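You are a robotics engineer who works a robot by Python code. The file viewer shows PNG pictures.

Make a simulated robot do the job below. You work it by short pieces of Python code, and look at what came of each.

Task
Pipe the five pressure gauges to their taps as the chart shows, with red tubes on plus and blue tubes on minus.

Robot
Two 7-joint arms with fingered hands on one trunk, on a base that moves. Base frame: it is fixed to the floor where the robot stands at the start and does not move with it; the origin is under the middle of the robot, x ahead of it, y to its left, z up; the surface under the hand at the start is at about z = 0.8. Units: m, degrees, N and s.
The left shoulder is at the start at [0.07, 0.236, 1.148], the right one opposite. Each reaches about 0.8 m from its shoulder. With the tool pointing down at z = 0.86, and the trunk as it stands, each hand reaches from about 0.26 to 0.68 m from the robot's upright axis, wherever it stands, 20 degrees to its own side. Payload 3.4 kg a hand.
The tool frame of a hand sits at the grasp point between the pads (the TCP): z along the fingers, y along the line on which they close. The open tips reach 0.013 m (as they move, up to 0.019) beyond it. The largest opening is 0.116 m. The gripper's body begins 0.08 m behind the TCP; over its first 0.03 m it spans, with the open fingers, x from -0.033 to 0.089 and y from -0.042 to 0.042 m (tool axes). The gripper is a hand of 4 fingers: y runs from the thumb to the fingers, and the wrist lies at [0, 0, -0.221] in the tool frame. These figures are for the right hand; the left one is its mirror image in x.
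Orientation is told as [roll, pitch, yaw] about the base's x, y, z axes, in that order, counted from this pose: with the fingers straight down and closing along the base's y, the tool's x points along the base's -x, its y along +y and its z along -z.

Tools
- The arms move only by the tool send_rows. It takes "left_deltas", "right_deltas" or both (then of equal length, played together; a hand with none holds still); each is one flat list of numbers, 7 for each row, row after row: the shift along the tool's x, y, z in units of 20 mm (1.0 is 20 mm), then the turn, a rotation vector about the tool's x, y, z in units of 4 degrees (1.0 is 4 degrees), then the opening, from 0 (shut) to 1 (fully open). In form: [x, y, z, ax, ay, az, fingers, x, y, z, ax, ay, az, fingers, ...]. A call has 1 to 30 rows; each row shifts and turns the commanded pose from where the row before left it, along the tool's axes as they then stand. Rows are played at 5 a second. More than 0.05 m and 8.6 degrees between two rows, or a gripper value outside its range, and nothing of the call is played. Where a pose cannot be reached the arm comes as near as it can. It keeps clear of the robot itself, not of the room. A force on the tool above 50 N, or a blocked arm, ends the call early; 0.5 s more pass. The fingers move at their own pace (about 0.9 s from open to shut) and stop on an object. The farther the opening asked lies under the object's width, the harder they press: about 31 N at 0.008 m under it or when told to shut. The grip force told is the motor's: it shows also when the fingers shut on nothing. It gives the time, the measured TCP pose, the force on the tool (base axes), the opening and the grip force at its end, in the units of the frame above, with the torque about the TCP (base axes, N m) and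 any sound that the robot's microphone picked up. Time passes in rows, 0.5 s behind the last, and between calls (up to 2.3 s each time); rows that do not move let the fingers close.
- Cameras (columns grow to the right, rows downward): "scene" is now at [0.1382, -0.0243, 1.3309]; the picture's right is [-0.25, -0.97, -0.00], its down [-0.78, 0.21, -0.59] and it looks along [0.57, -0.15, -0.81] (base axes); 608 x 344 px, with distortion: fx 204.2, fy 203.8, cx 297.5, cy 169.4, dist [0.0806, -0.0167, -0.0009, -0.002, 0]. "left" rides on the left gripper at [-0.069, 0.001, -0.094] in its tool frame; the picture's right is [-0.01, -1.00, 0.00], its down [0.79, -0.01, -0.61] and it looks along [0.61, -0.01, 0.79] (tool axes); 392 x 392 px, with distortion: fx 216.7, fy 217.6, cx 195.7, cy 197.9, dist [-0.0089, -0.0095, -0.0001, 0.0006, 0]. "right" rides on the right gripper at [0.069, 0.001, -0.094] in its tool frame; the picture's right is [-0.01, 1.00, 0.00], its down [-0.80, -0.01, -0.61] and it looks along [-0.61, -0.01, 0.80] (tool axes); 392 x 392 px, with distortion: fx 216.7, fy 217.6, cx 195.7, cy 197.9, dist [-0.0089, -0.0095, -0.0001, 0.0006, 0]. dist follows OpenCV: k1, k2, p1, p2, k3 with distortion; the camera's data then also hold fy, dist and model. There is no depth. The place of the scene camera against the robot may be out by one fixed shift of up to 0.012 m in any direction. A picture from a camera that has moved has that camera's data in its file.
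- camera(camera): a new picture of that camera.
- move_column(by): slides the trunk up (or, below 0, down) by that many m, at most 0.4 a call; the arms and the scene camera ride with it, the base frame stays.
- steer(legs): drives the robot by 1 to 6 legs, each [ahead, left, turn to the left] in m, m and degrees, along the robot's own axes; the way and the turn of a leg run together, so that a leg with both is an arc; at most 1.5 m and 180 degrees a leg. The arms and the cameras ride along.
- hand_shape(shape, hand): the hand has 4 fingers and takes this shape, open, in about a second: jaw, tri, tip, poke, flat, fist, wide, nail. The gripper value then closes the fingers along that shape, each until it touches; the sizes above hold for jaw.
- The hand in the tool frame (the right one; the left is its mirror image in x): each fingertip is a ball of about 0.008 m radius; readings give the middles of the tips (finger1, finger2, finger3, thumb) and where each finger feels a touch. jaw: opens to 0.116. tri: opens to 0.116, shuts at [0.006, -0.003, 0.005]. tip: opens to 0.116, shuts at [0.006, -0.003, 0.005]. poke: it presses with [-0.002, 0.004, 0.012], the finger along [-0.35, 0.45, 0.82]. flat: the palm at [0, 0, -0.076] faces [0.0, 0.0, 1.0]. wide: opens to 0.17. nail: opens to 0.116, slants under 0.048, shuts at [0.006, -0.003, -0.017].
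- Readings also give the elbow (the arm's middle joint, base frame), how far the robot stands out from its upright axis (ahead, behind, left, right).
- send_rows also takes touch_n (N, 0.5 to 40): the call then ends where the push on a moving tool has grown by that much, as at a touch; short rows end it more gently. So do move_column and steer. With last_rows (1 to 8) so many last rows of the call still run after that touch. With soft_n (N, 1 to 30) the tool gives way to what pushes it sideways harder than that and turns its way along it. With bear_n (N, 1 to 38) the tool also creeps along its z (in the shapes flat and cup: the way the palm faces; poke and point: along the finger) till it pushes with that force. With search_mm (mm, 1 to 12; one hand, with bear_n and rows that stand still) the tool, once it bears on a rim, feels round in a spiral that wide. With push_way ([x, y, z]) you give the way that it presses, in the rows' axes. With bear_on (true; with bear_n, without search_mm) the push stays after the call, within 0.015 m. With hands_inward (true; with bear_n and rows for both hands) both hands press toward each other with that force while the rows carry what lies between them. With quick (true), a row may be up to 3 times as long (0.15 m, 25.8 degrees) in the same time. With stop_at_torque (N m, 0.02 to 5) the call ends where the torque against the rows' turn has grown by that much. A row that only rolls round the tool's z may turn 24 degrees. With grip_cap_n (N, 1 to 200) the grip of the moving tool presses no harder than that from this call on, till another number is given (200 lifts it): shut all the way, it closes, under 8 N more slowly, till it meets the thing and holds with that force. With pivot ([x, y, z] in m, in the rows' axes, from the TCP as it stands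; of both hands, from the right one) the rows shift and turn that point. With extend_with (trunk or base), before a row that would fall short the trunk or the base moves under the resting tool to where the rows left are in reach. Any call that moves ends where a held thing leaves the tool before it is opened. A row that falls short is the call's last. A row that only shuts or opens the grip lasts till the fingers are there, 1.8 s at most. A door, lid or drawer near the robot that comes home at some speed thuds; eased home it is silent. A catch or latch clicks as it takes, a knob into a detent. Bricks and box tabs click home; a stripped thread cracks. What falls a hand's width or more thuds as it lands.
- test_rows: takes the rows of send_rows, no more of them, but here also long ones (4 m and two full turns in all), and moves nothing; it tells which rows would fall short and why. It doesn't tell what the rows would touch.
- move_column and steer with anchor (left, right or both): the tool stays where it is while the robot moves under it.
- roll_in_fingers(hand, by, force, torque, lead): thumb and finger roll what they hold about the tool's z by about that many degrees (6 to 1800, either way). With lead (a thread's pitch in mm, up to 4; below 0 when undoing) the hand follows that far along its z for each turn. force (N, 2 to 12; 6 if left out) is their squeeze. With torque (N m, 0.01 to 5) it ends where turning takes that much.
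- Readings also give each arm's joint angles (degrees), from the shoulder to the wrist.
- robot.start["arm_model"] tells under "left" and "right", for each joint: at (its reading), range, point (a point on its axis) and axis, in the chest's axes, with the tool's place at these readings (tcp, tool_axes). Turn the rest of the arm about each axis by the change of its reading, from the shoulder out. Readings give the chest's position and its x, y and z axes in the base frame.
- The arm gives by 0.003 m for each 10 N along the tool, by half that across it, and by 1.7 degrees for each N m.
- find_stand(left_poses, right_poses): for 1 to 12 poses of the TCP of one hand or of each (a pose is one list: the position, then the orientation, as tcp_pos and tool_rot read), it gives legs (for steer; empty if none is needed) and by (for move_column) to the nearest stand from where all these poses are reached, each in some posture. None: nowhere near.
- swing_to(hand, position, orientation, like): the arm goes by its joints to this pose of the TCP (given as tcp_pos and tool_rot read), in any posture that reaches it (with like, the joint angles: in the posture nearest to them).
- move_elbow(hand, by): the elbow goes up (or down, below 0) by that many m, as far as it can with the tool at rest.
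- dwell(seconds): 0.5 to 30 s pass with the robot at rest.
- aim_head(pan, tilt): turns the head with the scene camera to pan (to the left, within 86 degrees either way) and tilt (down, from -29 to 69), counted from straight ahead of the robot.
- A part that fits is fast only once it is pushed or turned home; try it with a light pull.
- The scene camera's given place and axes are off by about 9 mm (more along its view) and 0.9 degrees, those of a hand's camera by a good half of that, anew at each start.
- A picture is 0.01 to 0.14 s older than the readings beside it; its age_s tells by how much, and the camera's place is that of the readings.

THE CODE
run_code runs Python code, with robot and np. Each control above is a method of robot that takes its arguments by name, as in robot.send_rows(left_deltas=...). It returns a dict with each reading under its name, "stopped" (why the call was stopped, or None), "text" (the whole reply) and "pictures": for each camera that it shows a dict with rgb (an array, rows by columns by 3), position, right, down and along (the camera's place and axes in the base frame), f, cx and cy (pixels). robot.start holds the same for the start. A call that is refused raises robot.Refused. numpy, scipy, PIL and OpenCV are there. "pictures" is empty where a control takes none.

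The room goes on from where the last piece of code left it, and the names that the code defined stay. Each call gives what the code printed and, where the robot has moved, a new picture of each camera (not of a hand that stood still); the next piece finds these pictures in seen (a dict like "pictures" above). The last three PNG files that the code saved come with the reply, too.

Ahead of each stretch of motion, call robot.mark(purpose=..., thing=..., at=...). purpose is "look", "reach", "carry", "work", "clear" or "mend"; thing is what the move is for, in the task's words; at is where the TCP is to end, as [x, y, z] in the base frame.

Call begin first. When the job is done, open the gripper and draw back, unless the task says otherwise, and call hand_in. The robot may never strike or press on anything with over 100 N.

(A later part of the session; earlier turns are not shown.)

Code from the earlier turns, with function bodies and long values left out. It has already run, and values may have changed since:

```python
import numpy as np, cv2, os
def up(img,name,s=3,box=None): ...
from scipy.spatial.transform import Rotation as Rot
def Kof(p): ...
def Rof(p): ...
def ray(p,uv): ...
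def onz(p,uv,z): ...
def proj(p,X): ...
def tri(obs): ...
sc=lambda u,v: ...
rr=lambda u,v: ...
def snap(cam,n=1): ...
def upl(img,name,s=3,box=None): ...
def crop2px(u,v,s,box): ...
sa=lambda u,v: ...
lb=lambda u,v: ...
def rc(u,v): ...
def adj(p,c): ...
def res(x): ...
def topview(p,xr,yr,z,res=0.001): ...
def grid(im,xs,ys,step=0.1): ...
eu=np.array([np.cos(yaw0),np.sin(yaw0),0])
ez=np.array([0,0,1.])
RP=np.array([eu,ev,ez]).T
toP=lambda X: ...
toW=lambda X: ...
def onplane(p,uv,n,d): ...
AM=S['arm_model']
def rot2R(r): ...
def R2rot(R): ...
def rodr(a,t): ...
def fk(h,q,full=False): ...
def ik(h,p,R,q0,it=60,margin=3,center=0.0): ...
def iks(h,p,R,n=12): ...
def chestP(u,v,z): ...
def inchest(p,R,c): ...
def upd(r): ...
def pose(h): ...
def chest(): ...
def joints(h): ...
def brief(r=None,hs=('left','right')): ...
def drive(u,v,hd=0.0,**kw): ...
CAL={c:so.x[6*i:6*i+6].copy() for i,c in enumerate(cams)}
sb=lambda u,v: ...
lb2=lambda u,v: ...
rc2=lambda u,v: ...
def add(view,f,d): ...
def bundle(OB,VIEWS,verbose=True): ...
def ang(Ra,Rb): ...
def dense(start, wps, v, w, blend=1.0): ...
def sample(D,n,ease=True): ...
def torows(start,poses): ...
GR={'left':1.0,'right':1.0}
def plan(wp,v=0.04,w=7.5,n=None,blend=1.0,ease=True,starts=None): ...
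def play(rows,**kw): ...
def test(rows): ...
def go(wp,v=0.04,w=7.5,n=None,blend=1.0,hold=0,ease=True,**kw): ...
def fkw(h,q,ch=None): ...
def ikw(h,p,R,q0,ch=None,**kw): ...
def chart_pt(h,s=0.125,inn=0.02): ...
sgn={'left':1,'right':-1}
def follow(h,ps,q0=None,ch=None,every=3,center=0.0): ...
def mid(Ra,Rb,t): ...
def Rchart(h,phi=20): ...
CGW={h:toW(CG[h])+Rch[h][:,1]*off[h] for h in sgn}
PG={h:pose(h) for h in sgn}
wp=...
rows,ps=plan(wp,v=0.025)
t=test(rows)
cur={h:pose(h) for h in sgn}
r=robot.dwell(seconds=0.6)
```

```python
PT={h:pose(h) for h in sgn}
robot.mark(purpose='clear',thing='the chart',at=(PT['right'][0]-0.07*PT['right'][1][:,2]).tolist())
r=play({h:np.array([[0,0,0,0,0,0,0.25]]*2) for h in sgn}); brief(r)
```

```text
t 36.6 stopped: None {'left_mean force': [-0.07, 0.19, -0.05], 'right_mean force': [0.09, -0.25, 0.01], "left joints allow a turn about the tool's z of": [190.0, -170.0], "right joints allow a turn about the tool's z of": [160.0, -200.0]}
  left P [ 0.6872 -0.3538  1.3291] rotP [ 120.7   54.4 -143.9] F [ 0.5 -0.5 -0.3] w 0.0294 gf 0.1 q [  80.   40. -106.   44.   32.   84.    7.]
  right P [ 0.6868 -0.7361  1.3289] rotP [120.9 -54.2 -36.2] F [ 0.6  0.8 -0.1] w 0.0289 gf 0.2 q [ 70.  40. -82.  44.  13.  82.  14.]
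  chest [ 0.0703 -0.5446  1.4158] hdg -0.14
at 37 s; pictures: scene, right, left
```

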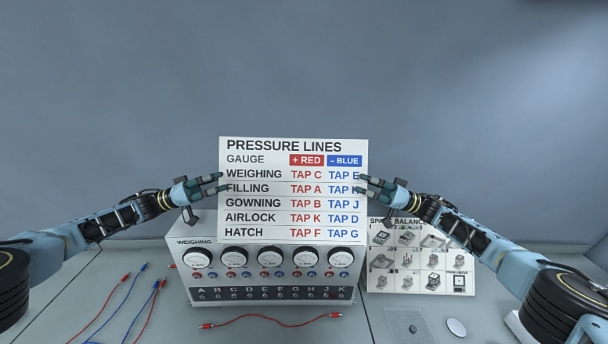

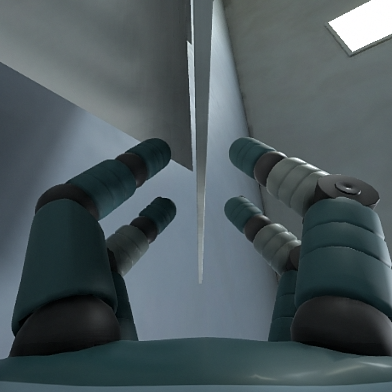

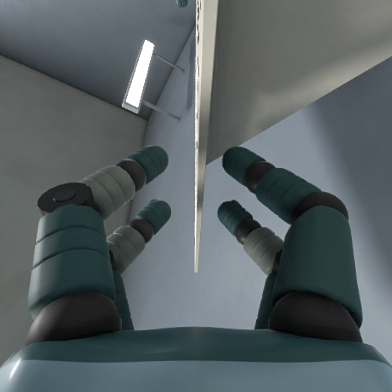

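```python
TH=43.0
def Rw(h,psi,th=None,roll=0.0):
    th=np.radians(TH if th is None else th); ps=np.radians(psi); a=np.array([np.cos(ps),np.sin(ps),0])
    z=np.sin(th)*a-np.cos(th)*ez; cam=-(np.cos(th)*a+np.sin(th)*ez); x=cam*(1 if h=='right' else -1)
    M=np.array([x,np.cross(z,x),z]).T
    return RP@Rot.from_rotvec(a*np.radians(roll)).as_matrix()@M
def chP(u,v,z): return (toW([u,v,z]),RP)
def margin(h,q): return np.min(np.minimum(q-AM[h]['rg'][:,0],AM[h]['rg'][:,1]-q))
wp={}
for h in sgn:
    p,R=pose(h)
    wp[h]=[(p-0.075*R[:,2],R,0.3),(toW([0.53,-0.546+sgn[h]*0.29,1.27]),mid(R,Rw(h,-sgn[h]*60),0.4),0.35),(toW([0.47,-0.546+sgn[h]*0.23,1.14]),Rw(h,-sgn[h]*45),0.4)]
rows,ps=plan(wp)
Q={}
for h in sgn:
    print(h); Q[h]=follow(h,ps[h],center=0.05)[-1][0]
print(test(rows)['text'])
for zc in(1.2,1.3,1.41):
    print('zc',zc)
    for h,P_,psi in(('right',[0.568,-0.255,0.815],80),('right',[0.40,-0.15,0.9],40),('right',[0.60,-0.23,0.88],0),('right',[0.565,-0.575,0.815],-70),('left',[0.565,-0.575,0.815],-70),('left',[0.60,-0.343,0.99],0),('right',[0.60,-0.72,0.88],0),('left',[0.60,-0.5,0.88],0)):
        q,e,a=ikw(h,toW(P_),Rw(h,psi),Q[h],chP(0.07,-0.36,zc),center=0.1,it=100); print('  ',h,P_,psi,q.round(0),round(e,3),round(a,1),'el',toP(fkw(h,q,chP(0.07,-0.36,zc))[2][3]).round(2))
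```

```text
left
    0 [ 0.685 -0.341  1.325] [ 73.  40. -91.  42.  20.  84.  11.] e 0.000 0.0 wr [ 0.65 -0.13  1.26] el [ 0.36 -0.15  1.35]
    3 [ 0.631 -0.275  1.296] [ 60.  56. -70.  56.   0.  83.  14.] e 0.000 0.0 wr [ 0.59 -0.06  1.26] el [ 0.3  -0.1   1.34]
    6 [ 0.53  -0.26   1.263] [ 45.  85. -61.  93. -10.  66.  10.] e 0.000 0.0 wr [ 0.48 -0.05  1.31] el [ 0.18 -0.04  1.39]
    9 [ 0.499 -0.287  1.203] [ 34.  97. -57. 117. -26.  38.  17.] e 0.000 0.0 wr [ 0.42 -0.11  1.31] el [ 0.15 -0.03  1.43]
    12 [ 0.473 -0.313  1.147] [  8. 101. -37. 134. -93.  18.  80.] e 0.000 0.0 wr [ 0.37 -0.2   1.3 ] el [ 0.16 -0.04  1.45]
    13 [ 0.47  -0.316  1.14 ] [  11.   99.  -40.  136. -108.   21.   93.] e 0.000 0.0 wr [ 0.36 -0.21  1.3 ] el [ 0.16 -0.03  1.44]
right
    0 [ 0.684 -0.749  1.325] [ 67.  39. -75.  40.   8.  84.  16.] e 0.000 0.0 wr [ 0.65 -0.96  1.26] el [ 0.35 -0.93  1.33]
    3 [ 0.63  -0.815  1.295] [ 57.  54. -63.  54.  -4.  85.  16.] e 0.000 0.0 wr [ 0.59 -1.03  1.26] el [ 0.3  -0.99  1.33]
    6 [ 0.53  -0.832  1.263] [ 41.  84. -56.  92. -11.  67.  10.] e 0.000 0.0 wr [ 0.48 -1.04  1.31] el [ 0.18 -1.05  1.39]
    9 [ 0.499 -0.805  1.203] [ 31.  97. -54. 116. -24.  38.  15.] e 0.000 0.0 wr [ 0.42 -0.98  1.31] el [ 0.15 -1.05  1.43]
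    12 [ 0.473 -0.779  1.147] [  4. 102. -33. 134. -89.  16.  76.] e 0.000 0.0 wr [ 0.37 -0.89  1.3 ] el [ 0.16 -1.05  1.46]
    13 [ 0.47  -0.776  1.14 ] [   6.  100.  -36.  135. -105.   19.   91.] e 0.000 0.0 wr [ 0.36 -0.88  1.3 ] el [ 0.16 -1.05  1.45]
every row is in reach
left fingertips at the last pose, as now bent (base frame): [[0.416, -0.363, 1.122], [0.433, -0.385, 1.148], [0.468, -0.356, 1.148], [0.45, -0.334, 1.123]]
right fingertips at the last pose, as now bent (base frame): [[0.377, -0.806, 1.123], [0.398, -0.788, 1.149], [0.427, -0.823, 1.15], [0.406, -0.84, 1.123]]
zc 1.2
   right [0.568, -0.255, 0.815] 80 [  48.   13.  -70.   72. -107.   47.   53.] 0.0 0.0 el [ 0.35 -0.63  1.02]
   right [0.4, -0.15, 0.9] 40 [  60.   -6.  -98.  104. -161.   79.  164.] 0.0 0.0 el [ 0.37 -0.54  1.06]
   right [0.6, -0.23, 0.88] 0 [  60.  -10.  -84.   68. -161.   80.  169.] 0.007 2.9 el [ 0.37 -0.52  1.07]
   right [0.565, -0.575, 0.815] -70 [  39.   26.  -42.   83. -161.  104.  169.] 0.075 27.3 el [ 0.31 -0.7   1.02]
   left [0.565, -0.575, 0.815] -70 [  52.   -6.  -79.   56. -120.   39.   77.] 0.0 0.0 el [ 0.35 -0.18  1.04]
   left [0.6, -0.343, 0.99] 0 [  62.   20.  -72.  108. -155.   95.  164.] 0.0 0.0 el [ 0.38 -0.05  1.09]
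   right [0.6, -0.72, 0.88] 0 [   6.   69.  -25.  112. -144.   47.  132.] 0.0 0.0 el [ 0.18 -0.85  1.09]
   left [0.6, -0.5, 0.88] 0 [  61.  -13.  -84.   64. -161.   80.  169.] 0.007 2.8 el [ 0.37 -0.21  1.08]
zc 1.3
   right [0.568, -0.255, 0.815] 80 [ 42.   3. -70.  47. -96.  39.  30.] 0.0 0.0 el [ 0.33 -0.58  1.11]
   right [0.4, -0.15, 0.9] 40 [  59.   -9. -109.   89. -161.   65.  169.] 0.009 3.6 el [ 0.36 -0.53  1.16]
   right [0.6, -0.23, 0.88] 0 [  55.  -20.  -91.   41. -161.   62.  169.] 0.016 5.5 el [ 0.34 -0.47  1.16]
   right [0.565, -0.575, 0.815] -70 [  57.   -6.  -55.    5. -161.   67.  169.] 0.081 25.7 el [ 0.37 -0.54  1.17]
   left [0.565, -0.575, 0.815] -70 [ 49. -20. -90.  23. -87.  23.  44.] 0.007 0.4 el [ 0.32 -0.24  1.14]
   left [0.6, -0.343, 0.99] 0 [  58.   21.  -82.  101. -161.   83.  169.] 0.003 1.2 el [ 0.36 -0.05  1.16]
   right [0.6, -0.72, 0.88] 0 [  -1.   48.  -18.   98. -154.   41.  117.] 0.0 0.0 el [ 0.16 -0.79  1.11]
   left [0.6, -0.5, 0.88] 0 [  55.  -20.  -91.   42. -161.   62.  169.] 0.013 5.5 el [ 0.34 -0.24  1.16]
zc 1.41
   right [0.568, -0.255, 0.815] 80 [ 37. -15. -61.   9. -77.  35. -11.] 0.066 2.4 el [ 0.3  -0.5   1.21]
   right [0.4, -0.15, 0.9] 40 [  50.  -17. -119.   62. -161.   48.  169.] 0.018 7.3 el [ 0.32 -0.49  1.24]
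   right [0.6, -0.23, 0.88] 0 [  47.  -20.  -96.   28. -161.   44.  169.] 0.031 9.0 el [ 0.32 -0.47  1.24]
   right [0.565, -0.575, 0.815] -70 [  47.   -2.  -51.    5. -161.   50.  169.] 0.06 27.7 el [ 0.35 -0.56  1.24]
   left [0.565, -0.575, 0.815] -70 [ 37. -16. -91.  22. -83.  15.  34.] 0.085 2.3 el [ 0.29 -0.22  1.21]
   left [0.6, -0.343, 0.99] 0 [  54.   17.  -88.   84. -161.   68.  169.] 0.015 6.3 el [ 0.36 -0.07  1.25]
   right [0.6, -0.72, 0.88] 0 [   1.   29.  -14.   73. -154.   27.   97.] 0.0 0.0 el [ 0.17 -0.72  1.17]
   left [0.6, -0.5, 0.88] 0 [  47.  -20.  -95.   29. -161.   45.  169.] 0.037 9.4 el [ 0.32 -0.24  1.24]
at 37 s; pictures: scene
```

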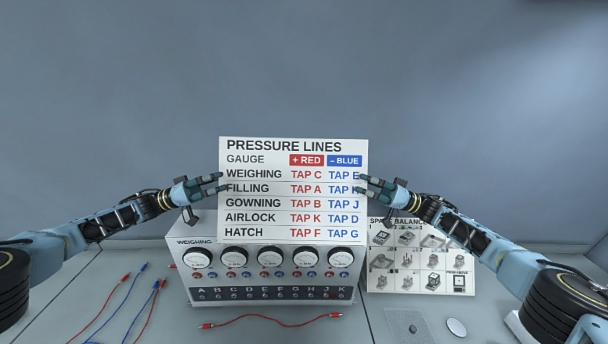

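```python
qn=[20,40,-25,100,40,-50,-50]
for zc in(1.15,1.22,1.3):
    print('zc',zc)
    for h,P_,psi in(('right',[0.568,-0.255,0.815],80),('right',[0.40,-0.15,0.9],40),('right',[0.60,-0.23,0.88],0),('right',[0.565,-0.575,0.815],-70),('left',[0.565,-0.575,0.815],-70),('left',[0.60,-0.343,0.99],0),('right',[0.60,-0.72,0.88],0),('right',[0.60,-0.72,0.99],0),('right',[0.35,-0.3,0.815],90),('right',[0.35,-0.6,0.815],-90)):
        q,e,a=ikw(h,toW(P_),Rw(h,psi),qn,chP(0.07,-0.36,zc),center=0.1,it=100); print('  ',h,P_,psi,q.round(0),round(e,3),round(a,1),'el',toP(fkw(h,q,chP(0.07,-0.36,zc))[2][3]).round(2))
qA=np.array([50,72,-62,80,-6,74,12.])
h='right'
qB,e,a=ikw(h,toW([0.47,-0.80,1.17]),Rw(h,0),[10,60,-30,120,20,-40,-30],center=0.05); print(qB.round(0),e,a)
for t in np.linspace(0,1,9):
    p,R,pt=fkw(h,qA*(1-t)+qB*t); print('   ',toP(p).round(3),'wrist',toP(pt[5]).round(2),'elb',toP(pt[3]).round(2))
```

```text
zc 1.15
   right [0.568, -0.255, 0.815] 80 [  50.   16.  -67.   80.   71.  -53. -121.] 0.0 0.0 el [ 0.35 -0.64  0.99]
   right [0.4, -0.15, 0.9] 40 [ 35.  -9. -77. 108.   3. -91. -44.] 0.0 0.0 el [ 0.29 -0.52  0.94]
   right [0.6, -0.23, 0.88] 0 [ 49. -13. -67.  75.   0. -89. -23.] 0.0 0.0 el [ 0.34 -0.51  0.99]
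   right [0.565, -0.575, 0.815] -70 [  19.   -3.  -27.   91.  -39. -110.   -8.] 0.0 0.0 el [ 0.25 -0.57  0.9 ]
   left [0.565, -0.575, 0.815] -70 [ 54.  -4. -74.  65.  55. -47. -98.] 0.0 0.0 el [ 0.36 -0.17  1.  ]
   left [0.6, -0.343, 0.99] 0 [  58.   15.  -60.  109.   21. -104.  -26.] 0.0 0.0 el [ 0.38 -0.08  1.02]
   right [0.6, -0.72, 0.88] 0 [  7.  73. -20. 117.  43. -52. -49.] 0.0 0.0 el [ 0.18 -0.85  1.07]
   right [0.6, -0.72, 0.99] 0 [ 19.  79. -14. 121.  59. -64. -53.] 0.0 0.0 el [ 0.18 -0.86  1.1 ]
   right [0.35, -0.3, 0.815] 90 [  30.   38.  -70.  127.   52.  -57. -106.] 0.0 0.0 el [ 0.26 -0.74  0.95]
   right [0.35, -0.6, 0.815] -90 [ -22.  -14.  -25.  127.  -69. -112.   -6.] 0.0 0.0 el [ 0.06 -0.52  0.9 ]
zc 1.22
   right [0.568, -0.255, 0.815] 80 [  45.   12.  -69.   69.   73.  -46. -131.] 0.0 0.0 el [ 0.34 -0.62  1.04]
   right [0.4, -0.15, 0.9] 40 [ 23.  -6. -77. 102.  -7. -80. -48.] 0.0 0.0 el [ 0.25 -0.54  0.98]
   right [0.6, -0.23, 0.88] 0 [ 41. -14. -66.  68.  -8. -79. -22.] 0.0 0.0 el [ 0.32 -0.5   1.03]
   right [0.565, -0.575, 0.815] -70 [  20.    3.  -33.   81.  -30. -103.    5.] 0.0 0.0 el [ 0.25 -0.59  0.97]
   left [0.565, -0.575, 0.815] -70 [  49.   -9.  -75.   51.   58.  -38. -108.] 0.0 0.0 el [ 0.34 -0.19  1.05]
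   left [0.6, -0.343, 0.99] 0 [ 45.  13. -58. 108.   9. -97. -31.] 0.0 0.0 el [ 0.34 -0.08  1.04]
   right [0.6, -0.72, 0.88] 0 [  5.  66. -25. 110.  34. -46. -49.] 0.0 0.0 el [ 0.17 -0.84  1.1 ]
   right [0.6, -0.72, 0.99] 0 [ 10.  76. -17. 119.  49. -56. -50.] 0.0 0.0 el [ 0.18 -0.86  1.15]
   right [0.35, -0.3, 0.815] 90 [  26.   37.  -74.  116.   50.  -47. -113.] 0.0 0.0 el [ 0.25 -0.74  1.01]
   right [0.35, -0.6, 0.815] -90 [ -21.   -6.  -24.  116.  -57. -109.    8.] 0.0 0.0 el [ 0.06 -0.55  0.96]
zc 1.3
   right [0.568, -0.255, 0.815] 80 [  41.    2.  -66.   47.   80.  -40. -151.] 0.0 0.0 el [ 0.33 -0.58  1.1 ]
   right [0.4, -0.15, 0.9] 40 [ 15.  -5. -76.  91. -14. -65. -48.] 0.0 0.0 el [ 0.21 -0.54  1.04]
   right [0.6, -0.23, 0.88] 0 [ 36. -18. -66.  51. -15. -66. -17.] 0.0 0.0 el [ 0.29 -0.49  1.1 ]
   right [0.565, -0.575, 0.815] -70 [ 21.   0. -35.  63. -29. -91.  15.] 0.0 0.0 el [ 0.26 -0.58  1.05]
   left [0.565, -0.575, 0.815] -70 [  49.  -20.  -90.   23.   93.  -23. -136.] 0.007 0.4 el [ 0.32 -0.24  1.14]
   left [0.6, -0.343, 0.99] 0 [ 32.  12. -57. 102.  -2. -86. -33.] 0.0 0.0 el [ 0.3  -0.09  1.08]
   right [0.6, -0.72, 0.88] 0 [  4.  55. -28.  98.  25. -38. -52.] 0.0 0.0 el [ 0.17 -0.81  1.14]
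   right [0.6, -0.72, 0.99] 0 [  6.  69. -23. 113.  38. -48. -49.] 0.0 0.0 el [ 0.17 -0.85  1.2 ]
   right [0.35, -0.3, 0.815] 90 [  25.   33.  -80.  101.   53.  -35. -122.] 0.0 0.0 el [ 0.25 -0.72  1.08]
   right [0.35, -0.6, 0.815] -90 [ -16.    2.  -27.  101.  -45. -105.   24.] 0.0 0.0 el [ 0.08 -0.59  1.03]
[  6.  76. -26. 141.  31. -67. -28.] 0.042018532445991005 2.82597994089031
    [ 0.565 -0.812  1.287] wrist [ 0.53 -1.03  1.29] elb [ 0.23 -1.03  1.36]
    [ 0.601 -0.792  1.292] wrist [ 0.52 -1.    1.28] elb [ 0.22 -1.03  1.35]
    [ 0.629 -0.782  1.29 ] wrist [ 0.5  -0.96  1.28] elb [ 0.21 -1.03  1.35]
    [ 0.646 -0.779  1.28 ] wrist [ 0.49 -0.93  1.28] elb [ 0.21 -1.04  1.34]
    [ 0.65  -0.78   1.261] wrist [ 0.47 -0.9   1.29] elb [ 0.2  -1.04  1.34]
    [ 0.638 -0.783  1.235] wrist [ 0.45 -0.88  1.29] elb [ 0.19 -1.04  1.34]
    [ 0.611 -0.788  1.205] wrist [ 0.42 -0.85  1.3 ] elb [ 0.18 -1.04  1.34]
    [ 0.567 -0.795  1.176] wrist [ 0.39 -0.83  1.31] elb [ 0.18 -1.04  1.34]
    [ 0.509 -0.805  1.154] wrist [ 0.37 -0.81  1.32] elb [ 0.17 -1.04  1.34]
at 37 s; pictures: none, as the robot has not moved
```

```python
from scipy.interpolate import PchipInterpolator
def jpath(h,qs,g0,g1,ch=None,N=120):
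    qs=np.array(qs,float); d=np.r_[0,np.cumsum(np.linalg.norm(np.diff(qs,axis=0),axis=1))]
    f=PchipInterpolator(d/d[-1],qs); p0,R0=pose(h); pf,Rf,_=fkw(h,qs[0],ch); out=[]
    for t in np.linspace(0,1,N+1)[1:]:
        p,R,_=fkw(h,f(t),ch); out.append((p+(p0-pf),R,g0+(g1-g0)*t))
    return out
wp={}
for h in sgn:
    p,R=pose(h); q1,e,a=ikw(h,p-0.08*R[:,2]-0.015*eu,R,joints(h),center=0.0)
    qs=[joints(h),q1,[42,70,-62,75,-8,68,10],[18,68,-48,88,-8,25,-10],[8,62,-38,98,0,-15,-30],[6,58,-30,108,12,-42,-42]]
    wp[h]=jpath(h,qs,0.25,0.4)
rows,ps=plan(wp,blend=0)
for h in sgn:
    for cen in(0.0,0.05):
        print(h,cen); follow(h,ps[h],center=cen,every=2 if cen==0 else 6)
print(R2rot(RP.T@ps['right'][-1][1]),test(rows)['text'])
```

```text
left 0.0
    0 [ 0.684 -0.341  1.326] [  79.   40. -106.   42.   32.   86.    8.] e 0.000 0.0 wr [ 0.65 -0.13  1.26] el [ 0.36 -0.15  1.36]
    2 [ 0.661 -0.281  1.306] [  76.   43. -106.   36.   32.   95.    9.] e 0.000 0.0 wr [ 0.62 -0.07  1.24] el [ 0.35 -0.14  1.35]
    4 [ 0.632 -0.239  1.248] [  72.   51. -109.   42.   31.   93.    7.] e 0.000 0.0 wr [ 0.57 -0.03  1.2 ] el [ 0.32 -0.11  1.35]
    6 [ 0.586 -0.238  1.212] [  78.   64. -115.   62.   19.   82.    1.] e 0.000 0.0 wr [ 0.53 -0.02  1.21] el [ 0.28 -0.07  1.37]
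    8 [ 0.589 -0.267  1.179] [  79.   70. -115.   79.   17.   60.   -7.] e 0.000 0.0 wr [ 0.5  -0.07  1.21] el [ 0.25 -0.06  1.38]
    10 [ 0.603 -0.264  1.121] [  72.   71. -113.   84.   26.   43.  -23.] e 0.000 0.0 wr [ 0.48 -0.09  1.17] el [ 0.25 -0.06  1.37]
    12 [ 0.615 -0.251  1.082] [  64.   71. -107.   88.   38.   28.  -43.] e 0.000 0.0 wr [ 0.46 -0.11  1.16] el [ 0.24 -0.06  1.36]
    14 [ 0.628 -0.234  1.057] [ 44.  71. -84.  93.  73.  13. -86.] e 0.000 0.0 wr [ 0.45 -0.14  1.15] el [ 0.22 -0.06  1.33]
    16 [ 0.633 -0.216  1.045] [  49.   70.  -90.   98.  147.   21. -159.] e 0.000 0.0 wr [ 0.44 -0.18  1.15] el [ 0.23 -0.06  1.34]
    18 [ 0.626 -0.212  1.057] [  54.   71.  -96.  104.  161.   34. -169.] e 0.013 5.2 wr [ 0.43 -0.2   1.16] el [ 0.23 -0.06  1.34]
    19 [ 0.622 -0.215  1.061] [  53.   71.  -95.  106.  161.   36. -169.] e 0.019 7.3 wr [ 0.42 -0.21  1.16] el [ 0.23 -0.06  1.34]
left 0.05
    0 [ 0.684 -0.341  1.326] [ 73.  40. -91.  42.  20.  84.  11.] e 0.000 0.0 wr [ 0.65 -0.13  1.26] el [ 0.36 -0.15  1.35]
    6 [ 0.586 -0.238  1.212] [ 44.  63. -61.  62.  -7.  80.  14.] e 0.000 0.0 wr [ 0.53 -0.02  1.21] el [ 0.25 -0.07  1.32]
    12 [ 0.615 -0.251  1.082] [ 19.  68. -48.  88.  -8.  24. -10.] e 0.000 0.0 wr [ 0.46 -0.11  1.15] el [ 0.2  -0.06  1.3 ]
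    18 [ 0.626 -0.212  1.057] [ 21.  66. -51. 106.   5. -36. -25.] e 0.000 0.0 wr [ 0.45 -0.21  1.19] el [ 0.2  -0.07  1.3 ]
    19 [ 0.622 -0.215  1.061] [ 22.  66. -51. 108.   9. -40. -27.] e 0.000 0.0 wr [ 0.45 -0.22  1.2 ] el [ 0.2  -0.07  1.3 ]
right 0.0
    0 [ 0.684 -0.749  1.326] [ 70.  39. -82.  40.  13.  85.  14.] e 0.000 0.0 wr [ 0.65 -0.96  1.26] el [ 0.35 -0.93  1.34]
    2 [ 0.662 -0.807  1.308] [ 68.  41. -82.  32.  14.  95.  14.] e 0.000 0.0 wr [ 0.63 -1.01  1.24] el [ 0.35 -0.94  1.33]
    4 [ 0.633 -0.85   1.257] [ 63.  52. -84.  42.  12.  91.  12.] e 0.000 0.0 wr [ 0.58 -1.06  1.22] el [ 0.31 -0.98  1.33]
    6 [ 0.587 -0.851  1.217] [ 62.  68. -88.  65.   4.  77.   7.] e 0.000 0.0 wr [ 0.52 -1.06  1.23] el [ 0.25 -1.02  1.36]
    8 [ 0.59  -0.822  1.164] [ 57.  72. -88.  80.   7.  55.  -4.] e 0.000 0.0 wr [ 0.49 -1.02  1.2 ] el [ 0.23 -1.03  1.36]
    10 [ 0.603 -0.829  1.112] [ 51.  72. -87.  84.  13.  39. -17.] e 0.000 0.0 wr [ 0.47 -1.    1.17] el [ 0.22 -1.03  1.35]
    12 [ 0.615 -0.844  1.078] [ 43.  72. -81.  88.  23.  23. -35.] e 0.000 0.0 wr [ 0.45 -0.97  1.15] el [ 0.22 -1.03  1.34]
    14 [ 0.626 -0.86   1.055] [ 20.  68. -53.  92.  44.   5. -66.] e 0.000 0.0 wr [ 0.44 -0.95  1.15] el [ 0.19 -1.02  1.3 ]
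    16 [ 0.631 -0.877  1.045] [ -4.  47. -15.  98.  31. -21. -78.] e 0.000 0.0 wr [ 0.44 -0.91  1.15] el [ 0.15 -0.97  1.22]
    18 [ 0.623 -0.881  1.056] [ -5.  37.  -8. 105.  17. -42. -72.] e 0.000 0.0 wr [ 0.44 -0.88  1.19] el [ 0.15 -0.94  1.19]
    19 [ 0.619 -0.878  1.061] [ -4.  37.  -8. 107.  16. -47. -71.] e 0.000 0.0 wr [ 0.45 -0.87  1.2 ] el [ 0.15 -0.94  1.19]
right 0.05
    0 [ 0.684 -0.749  1.326] [ 67.  39. -75.  40.   8.  85.  16.] e 0.000 0.0 wr [ 0.65 -0.96  1.26] el [ 0.35 -0.93  1.33]
    6 [ 0.587 -0.851  1.217] [ 42.  65. -57.  65. -10.  77.  14.] e 0.000 0.0 wr [ 0.53 -1.06  1.23] el [ 0.24 -1.02  1.33]
    12 [ 0.615 -0.844  1.078] [ 17.  67. -47.  88.  -9.  22. -11.] e 0.000 0.0 wr [ 0.45 -0.97  1.15] el [ 0.19 -1.02  1.3 ]
    18 [ 0.623 -0.881  1.056] [ 21.  66. -52. 105.   5. -36. -25.] e 0.000 0.0 wr [ 0.44 -0.88  1.19] el [ 0.2  -1.02  1.3 ]
    19 [ 0.619 -0.878  1.061] [ 22.  66. -51. 107.   9. -40. -27.] e 0.000 0.0 wr [ 0.45 -0.87  1.2 ] el [ 0.2  -1.02  1.3 ]
[ -8.2351 -51.3603   8.2174] left hand would fall short: row 19, 20 (row 19: joint 3, 5 at its end (1 is at the shoulder); short by 0.003 m and 2.0 degrees; another posture of the arm reaches the last pose; with extend_with the robot looks for a place from which the rows are in reach)
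left fingertips at the last pose, as now bent (base frame): [[0.59, -0.289, 1.04], [0.613, -0.296, 1.07], [0.619, -0.251, 1.074], [0.595, -0.246, 1.045]]
right fingertips at the last pose, as now bent (base frame): [[0.533, -0.91, 1.041], [0.557, -0.908, 1.07], [0.554, -0.952, 1.075], [0.531, -0.954, 1.045]]
at 37 s; pictures: scene
```

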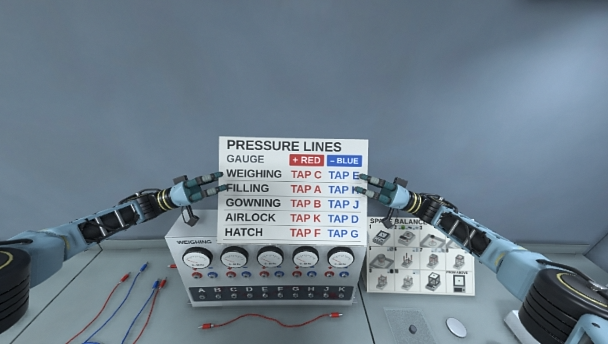

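```python
wp={}
for h in sgn:
    p,R=pose(h); RA=Rw(h,-sgn[h]*88,62)
    wp[h]=[(p-0.075*R[:,2],R,0.3),(toW([0.52,-0.546+sgn[h]*0.29,1.26]),mid(R,RA,0.5),0.35),(toW([0.41,-0.546+sgn[h]*0.22,1.17]),RA,0.4)]
rows,ps=plan(wp)
for h in sgn:
    print(h); Q[h]=follow(h,ps[h],center=0.02)[-1][0]
print(test(rows)['text'])
ch=chP(0.07,-0.36,1.24)
for h,P_,psi in(('right',[0.49,-0.40,0.96],35),('left',[0.45,-0.10,1.0],-15)):
    q,e,a=ikw(h,toW(P_),Rw(h,psi),[20,55,-50,105,25,-45,-50],ch,center=0.03); print(h,q.round(0),e,a)
    for t in np.linspace(0,1,7):
        p,R,pt=fkw(h,Q[h]*(1-t)+q*t,ch); print('   ',toP(p).round(3),'wrist',toP(pt[5]).round(2),'elb',toP(pt[3]).round(2))
```

```text
left
    0 [ 0.685 -0.341  1.325] [ 77.  40. -99.  42.  27.  85.   9.] e 0.000 0.0 wr [ 0.65 -0.13  1.26] el [ 0.36 -0.15  1.36]
    3 [ 0.631 -0.276  1.294] [ 69.  52. -86.  48.  11.  90.   8.] e 0.000 0.0 wr [ 0.6  -0.06  1.25] el [ 0.32 -0.11  1.35]
    6 [ 0.523 -0.261  1.258] [ 61.  76. -80.  80.  -6.  82.  -3.] e 0.000 0.0 wr [ 0.51 -0.04  1.28] el [ 0.22 -0.05  1.37]
    9 [ 0.44  -0.307  1.194] [ 51.  90. -76. 108. -21.  62. -12.] e 0.000 0.0 wr [ 0.43 -0.1   1.28] el [ 0.16 -0.03  1.4 ]
    11 [ 0.41  -0.326  1.17 ] [ 45.  94. -74. 118. -28.  53. -14.] e 0.000 0.0 wr [ 0.4  -0.13  1.27] el [ 0.15 -0.03  1.41]
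right
    0 [ 0.684 -0.749  1.325] [ 69.  39. -79.  40.  11.  85.  15.] e 0.000 0.0 wr [ 0.65 -0.96  1.26] el [ 0.35 -0.93  1.34]
    3 [ 0.631 -0.815  1.293] [ 62.  50. -72.  46.   2.  91.  12.] e 0.000 0.0 wr [ 0.6  -1.03  1.25] el [ 0.32 -0.97  1.33]
    6 [ 0.523 -0.831  1.258] [ 53.  75. -69.  78.  -9.  83.  -1.] e 0.000 0.0 wr [ 0.51 -1.05  1.28] el [ 0.22 -1.04  1.37]
    9 [ 0.44  -0.785  1.194] [ 43.  90. -68. 107. -21.  63. -13.] e 0.000 0.0 wr [ 0.43 -0.99  1.28] el [ 0.16 -1.05  1.4 ]
    11 [ 0.41  -0.766  1.17 ] [ 38.  94. -67. 117. -27.  54. -15.] e 0.000 0.0 wr [ 0.4  -0.96  1.27] el [ 0.15 -1.05  1.42]
every row is in reach
left fingertips at the last pose, as now bent (base frame): [[0.358, -0.355, 1.15], [0.356, -0.373, 1.183], [0.4, -0.376, 1.183], [0.402, -0.357, 1.15]]
right fingertips at the last pose, as now bent (base frame): [[0.319, -0.803, 1.15], [0.32, -0.785, 1.184], [0.364, -0.792, 1.184], [0.362, -0.808, 1.15]]
right [ 28.  43. -57. 134.  23. -71. -52.] 2.9630757982680924e-08 6.1566114866259955e-06
    [ 0.411 -0.581  0.995] wrist [ 0.4  -0.78  1.1 ] elb [ 0.15 -0.87  1.24]
    [ 0.475 -0.52   1.012] wrist [ 0.41 -0.72  1.08] elb [ 0.18 -0.86  1.21]
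    [ 0.525 -0.48   1.026] wrist [ 0.41 -0.66  1.08] elb [ 0.2  -0.85  1.18]
    [ 0.555 -0.454  1.025] wrist [ 0.41 -0.61  1.08] elb [ 0.22 -0.84  1.14]
    [ 0.561 -0.435  1.008] wrist [ 0.4  -0.56  1.09] elb [ 0.23 -0.82  1.11]
    [ 0.538 -0.417  0.982] wrist [ 0.38 -0.52  1.1 ] elb [ 0.25 -0.79  1.08]
    [ 0.49 -0.4   0.96] wrist [ 0.37 -0.49  1.12] elb [ 0.25 -0.76  1.06]
left [ 32. 100. -56. 141.  46. -34. -40.] 0.0435932984352406 4.309546466423287
    [ 0.41  -0.141  0.995] wrist [0.4  0.05 1.1 ] elb [0.15 0.15 1.24]
    [ 0.458 -0.156  1.026] wrist [0.4  0.04 1.11] elb [0.15 0.15 1.24]
    [ 0.498 -0.154  1.047] wrist [0.39 0.03 1.12] elb [0.14 0.15 1.25]
    [ 0.526 -0.139  1.051] wrist [0.38 0.01 1.13] elb [0.14 0.15 1.25]
    [ 0.535 -0.119  1.039] wrist [ 0.37 -0.    1.13] elb [0.14 0.15 1.26]
    [ 0.523 -0.099  1.014] wrist [ 0.36 -0.02  1.14] elb [0.14 0.15 1.26]
    [ 0.488 -0.084  0.984] wrist [ 0.35 -0.03  1.15] elb [0.14 0.15 1.27]
at 37 s; pictures: scene
```

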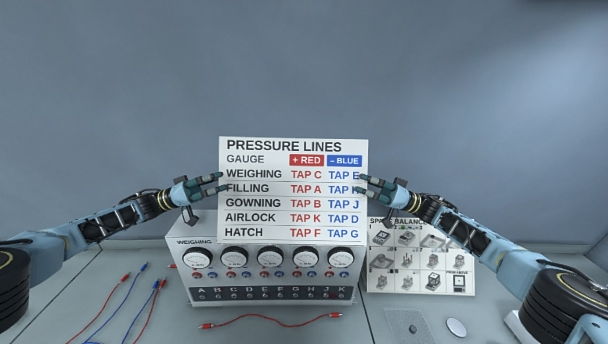

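```python
wp={}
for h in sgn:
    p,R=pose(h); RA=Rw(h,-sgn[h]*88,62)
    wp[h]=[(p-0.08*R[:,2],R,0.3),(toW([0.52,-0.546+sgn[h]*0.29,1.285]),mid(R,RA,0.5),0.35),(toW([0.44,-0.546+sgn[h]*0.23,1.19]),RA,0.4)]
r=go(wp,blend=0.6); brief(r)
robot.mark(purpose='reach',thing='the red tube in front of the panel',at=toW([0.568,-0.255,0.815]).tolist())
r=drive(0.02,-0.36); r=robot.move_column(by=-0.18); upd(r); r=robot.aim_head(pan=0,tilt=46); brief(r)
r=robot.hand_shape(shape='tip',hand='right'); brief(r); print(r['right_fingertips'])
```

```text
t 40.4 stopped: None {"left joints allow a turn about the tool's z of": [160.0, -180.0], "right joints allow a turn about the tool's z of": [180.0, -160.0]}
  left P [ 0.4416 -0.3171  1.1893] rotP [ 0.7 62.  92.2] F [0.3 1.2 0.6] w 0.0452 gf 0.0 q [  88.   90. -111.  112.  -30.   59.   -9.]
  right P [ 0.4424 -0.7777  1.1888] rotP [  0.  -62.2  88.2] F [0.4 0.3 0.7] w 0.0452 gf 0.2 q [ 62.  90. -85. 110. -29.  60. -10.]
  chest [ 0.0692 -0.5431  1.4187] hdg -0.14
t 46.4 stopped: None {}
  left P [ 0.3912 -0.1374  1.0093] rotP [ 0.5 61.9 92. ] F [-0.1 -0.3  0.4] w 0.0452 gf 0.1 q [  88.   90. -110.  112.  -30.   59.   -9.]
  right P [ 0.3908 -0.5976  1.0091] rotP [  0.  -62.1  88.2] F [ 0.5 -0.6 -0.3] w 0.045 gf 0.2 q [ 64.  90. -86. 110. -29.  60. -10.]
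  chest [ 0.0175 -0.3636  1.2375] hdg -0.37
t 47.3 stopped: None {}
  left P [ 0.3913 -0.1374  1.0092] rotP [ 0.5 61.9 92. ] F [-0.5 -0.2 -0.1] w 0.0452 gf 0.1 q [  88.   90. -110.  112.  -30.   59.   -9.]
  right P [ 0.3908 -0.5976  1.009 ] rotP [  0.  -62.1  88.2] F [-0.8 -0.6  0.2] w 0.1154 gf 0.1 q [ 64.  90. -86. 110. -29.  60. -10.]
  chest [ 0.0175 -0.3636  1.2375] hdg -0.37
[[0.0192, 0.0638, 0.0052], [-0.019, 0.0641, 0.005], [-0.0181, -0.0649, 0.005], [0.0182, -0.0653, 0.0058]]
at 47 s; pictures: scene, right, left
```

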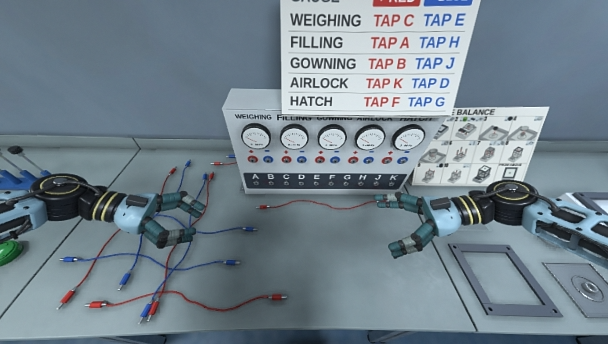

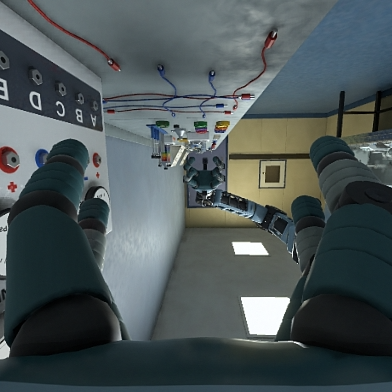

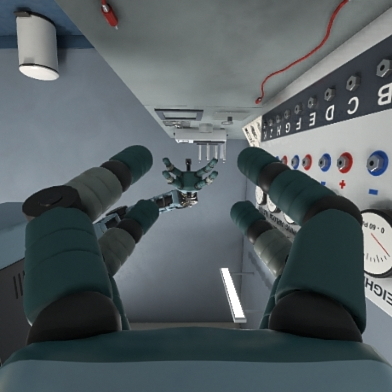

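```python
GR['right']=1.0
D0={c:snap(c,2) for c in('scene','left','right')}
h='right'; tgt=toW([0.46,-0.39,0.96]); Rt=Rw(h,40)
q,e,a=ikw(h,tgt,Rt,[28,45,-57,125,25,-60,-52],center=0.03); print(q.round(0),e,a)
for t in np.linspace(0,1,7):
    p,R,pt=fkw(h,joints(h)*(1-t)+q*t); print('   ',toP(p).round(3),'wrist',toP(pt[5]).round(2),'elb',toP(pt[3]).round(2))
def swing(h,p,R,q):
    return upd(robot.swing_to(hand=h,position=[float(x) for x in p],orientation=[float(x) for x in R2rot(R)],like=[float(x) for x in q]))
r=swing(h,tgt,Rt,q); brief(r)
```

```text
[ 36.  41. -60. 128.  31. -67. -58.] 2.364116191634322e-08 5.109072540107805e-06
    [ 0.389 -0.597  1.01 ] wrist [ 0.38 -0.79  1.11] elb [ 0.11 -0.87  1.23]
    [ 0.454 -0.53   1.033] wrist [ 0.4  -0.73  1.1 ] elb [ 0.14 -0.87  1.21]
    [ 0.504 -0.481  1.051] wrist [ 0.4  -0.67  1.09] elb [ 0.17 -0.85  1.18]
    [ 0.534 -0.45   1.05 ] wrist [ 0.39 -0.62  1.09] elb [ 0.19 -0.84  1.15]
    [ 0.54  -0.427  1.028] wrist [ 0.38 -0.56  1.1 ] elb [ 0.21 -0.82  1.13]
    [ 0.515 -0.407  0.993] wrist [ 0.36 -0.52  1.11] elb [ 0.22 -0.79  1.09]
    [ 0.46 -0.39  0.96] wrist [ 0.34 -0.49  1.12] elb [ 0.22 -0.76  1.07]
t 49.9 stopped: None {}
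  left P [ 0.3915 -0.1369  1.0092] rotP [ 0.6 61.9 92. ] F [-0.3  0.4 -0.3] w 0.0452 gf 0.1 q [  87.   90. -110.  112.  -30.   59.   -9.]
  right P [ 0.4597 -0.3901  0.9588] rotP [ -0.4 -43.1  40.1] F [-0.1 -0.1 -0.3] w 0.1156 gf 0.1 q [ 36.  42. -61. 128.  30. -67. -57.]
  chest [ 0.0182 -0.3619  1.2386] hdg -0.37
at 50 s; pictures: scene, right
```

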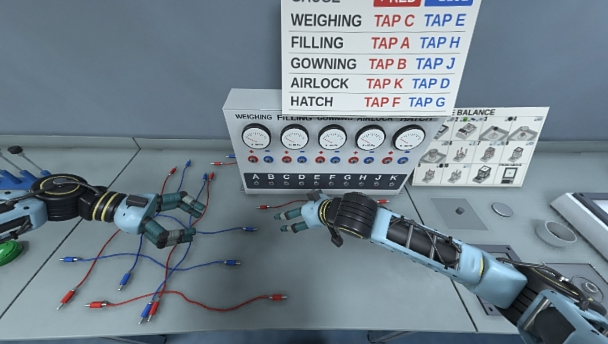

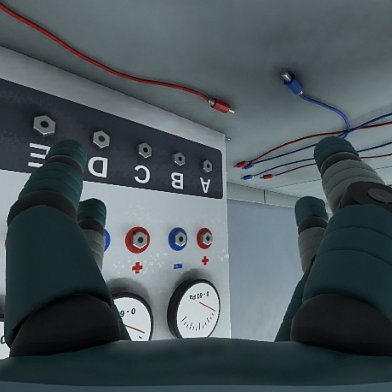

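```python
D1=snap('right',2)
h='left'; tgt=toW([0.52,0.0,1.02]); Rt=Rw(h,-8)
q,e,a=ikw(h,tgt,Rt,[20,75,-35,120,35,-45,-45],center=0.03); print(q.round(0),e,a)
for t in np.linspace(0,1,5):
    p,R,pt=fkw(h,joints(h)*(1-t)+q*t); print('   ',toP(p).round(3),'wrist',toP(pt[5]).round(2),'elb',toP(pt[3]).round(2))
robot.mark(purpose='clear',thing="room for the right hand",at=tgt.tolist())
r=swing(h,tgt,Rt,q); brief(r,['left'])
h='right'
robot.mark(purpose='reach',thing='the left plug of the red tube in front of the panel',at=toW([0.568,-0.255,0.815]).tolist())
r=go({h:[(toW([0.558,-0.275,0.875]),Rw(h,80),0.32)]},v=0.03,w=6,hold=1); brief(r,[h]); print(r['right_fingertips'])
D2=snap('right',3); upl(D2['rgb'],'a.png',3)
```

```text
[ 18.  97. -33. 124.  61. -37. -51.] 5.611059702466579e-08 9.724114621288925e-06
    [ 0.389 -0.135  1.01 ] wrist [0.38 0.06 1.11] elb [0.12 0.15 1.23]
    [ 0.483 -0.132  1.073] wrist [0.38 0.06 1.13] elb [0.11 0.15 1.23]
    [ 0.549 -0.079  1.097] wrist [0.37 0.05 1.15] elb [0.1  0.15 1.24]
    [ 0.563 -0.022  1.072] wrist [0.37 0.04 1.16] elb [0.1  0.15 1.25]
    [ 0.52 -0.    1.02] wrist [0.37 0.02 1.18] elb [0.11 0.15 1.26]
t 52.3 stopped: None {}
  left P [0.5206 0.     1.0198] rotP [  0.2  42.9 172. ] F [ 0.6 -0.9  0.7] w 0.0456 gf 0.1 q [ 17.  99. -31. 124.  63. -36. -51.]
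  chest [ 0.0181 -0.3615  1.2358] hdg -0.37
t 55.5 stopped: None {"right joints allow a turn about the tool's z of": [320.0, -30.0]}
  right P [ 0.5576 -0.2739  0.8758] rotP [  0.6 -42.8  79.5] F [-0.   0.5  0. ] w 0.0373 gf 0.1 q [  53.   12.  -67.   65.   80.  -51. -133.]
  chest [ 0.0197 -0.3621  1.2347] hdg -0.37
[[0.0195, 0.0257, 0.0043], [-0.019, 0.0257, 0.0039], [-0.0179, -0.0265, 0.0038], [0.0188, -0.0259, 0.0037]]
at 55 s; pictures: scene, right, left, a.png
```

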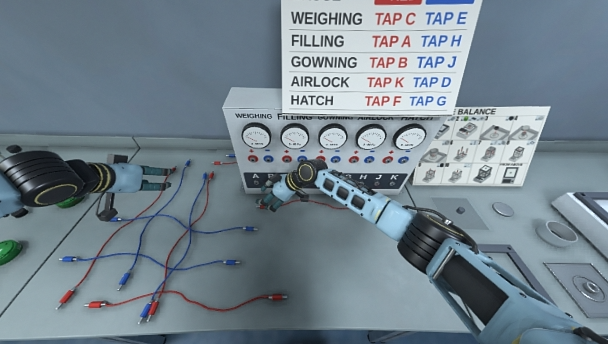

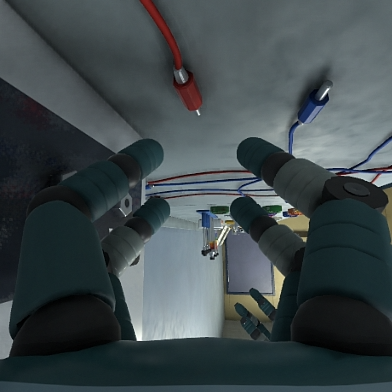

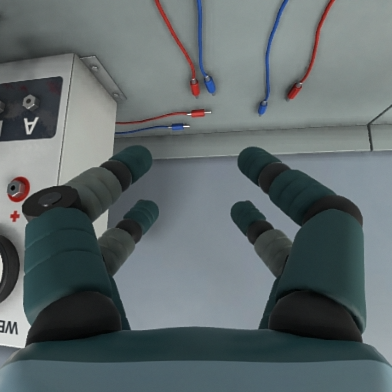

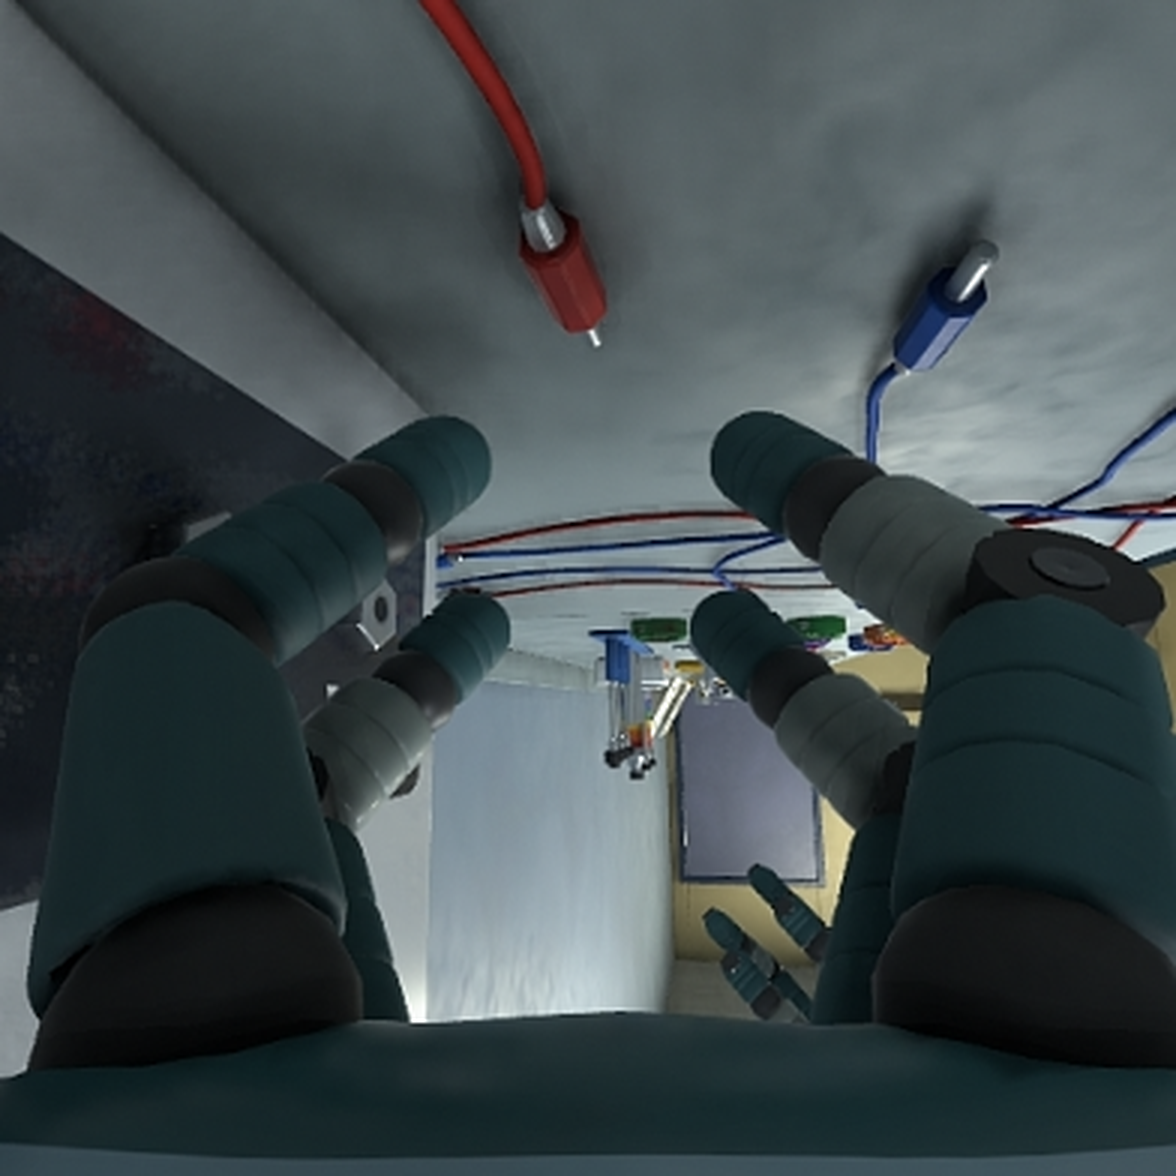

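```python
r=play({h:np.array([[0,0,0,0,0,0,0.13]]*2)}); brief(r,[h]); print(r['right_fingertips'])
D3=snap('right',3); upl(D3['rgb'],'a.png',3)
```

```text
t 56.9 stopped: None {'left_mean force': [0.02, -0.01, 0.06], 'right_mean force': [0.16, 0.09, -0.05], "right joints allow a turn about the tool's z of": [320.0, -30.0]}
  right P [ 0.5575 -0.2741  0.8758] rotP [  0.6 -42.8  79.5] F [-0.5  0.6  0.4] w 0.0145 gf 0.1 q [  53.   12.  -67.   65.   80.  -51. -134.]
  chest [ 0.0197 -0.3621  1.2347] hdg -0.37
[[0.0192, 0.0143, 0.0043], [-0.0188, 0.0136, 0.0039], [-0.019, -0.0135, 0.0041], [0.0193, -0.0146, 0.0043]]
at 57 s; pictures: scene, right, a.png
```

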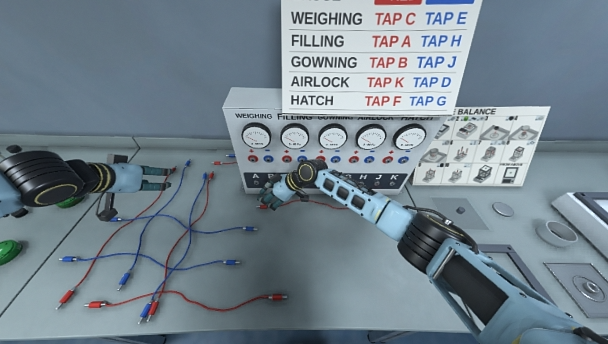

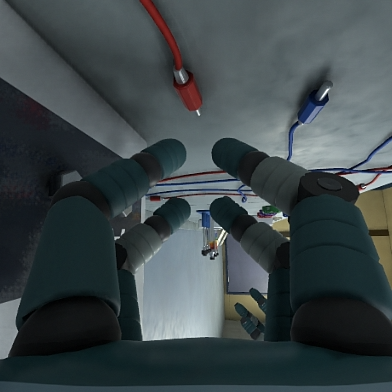

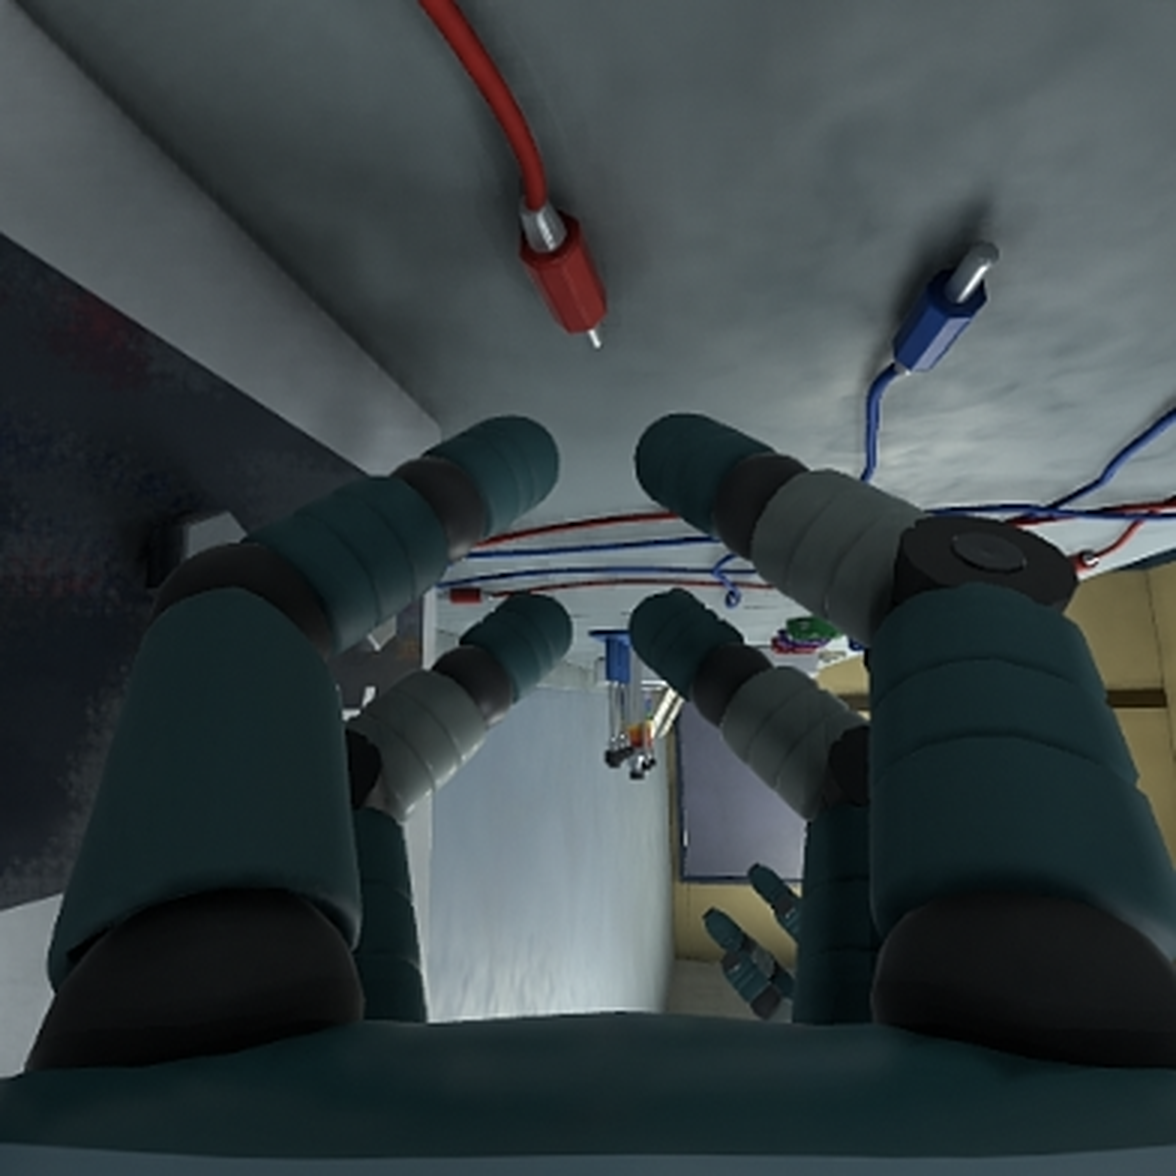

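```python
q=adj(D2,CAL['right'])
for z in(0.804,0.807):
    pts=[toP(onz(q,sc(*uv),z)) for uv in[(536,207),(548,243),(584,318),(597,345)]]
    print(z,np.array(pts).round(4).tolist(),np.linalg.norm(np.diff(pts,axis=0),axis=1))
    pts=[toP(onz(q,sc(*uv),z)) for uv in[(986,250),(960,292),(915,352),(898,372)]]
    print(z,np.array(pts).round(4).tolist(),np.linalg.norm(np.diff(pts,axis=0),axis=1))
upl(D2['rgb'],'a.png',9,(155,50,345,140))
upl(D1['rgb'],'b.png',6,(10,60,260,280))
upl(snap('scene',3)['rgb'],'c.png',9,(20,140,200,240))
```

```text
0.804 [[0.5655, -0.2778, 0.804], [0.5657, -0.2677, 0.804], [0.5634, -0.2403, 0.804], [0.5624, -0.2276, 0.804]] [0.01   0.0276 0.0127]
0.804 [[0.4752, -0.2472, 0.804], [0.4753, -0.2325, 0.804], [0.4778, -0.2059, 0.804], [0.4793, -0.1951, 0.804]] [0.0147 0.0267 0.0109]
0.807 [[0.5646, -0.2812, 0.807], [0.5648, -0.2715, 0.807], [0.5626, -0.2449, 0.807], [0.5616, -0.2326, 0.807]] [0.0097 0.0267 0.0123]
0.807 [[0.4772, -0.2516, 0.807], [0.4773, -0.2373, 0.807], [0.4797, -0.2117, 0.807], [0.4812, -0.2012, 0.807]] [0.0142 0.0258 0.0106]
at 57 s; pictures: a.png, b.png, c.png
```

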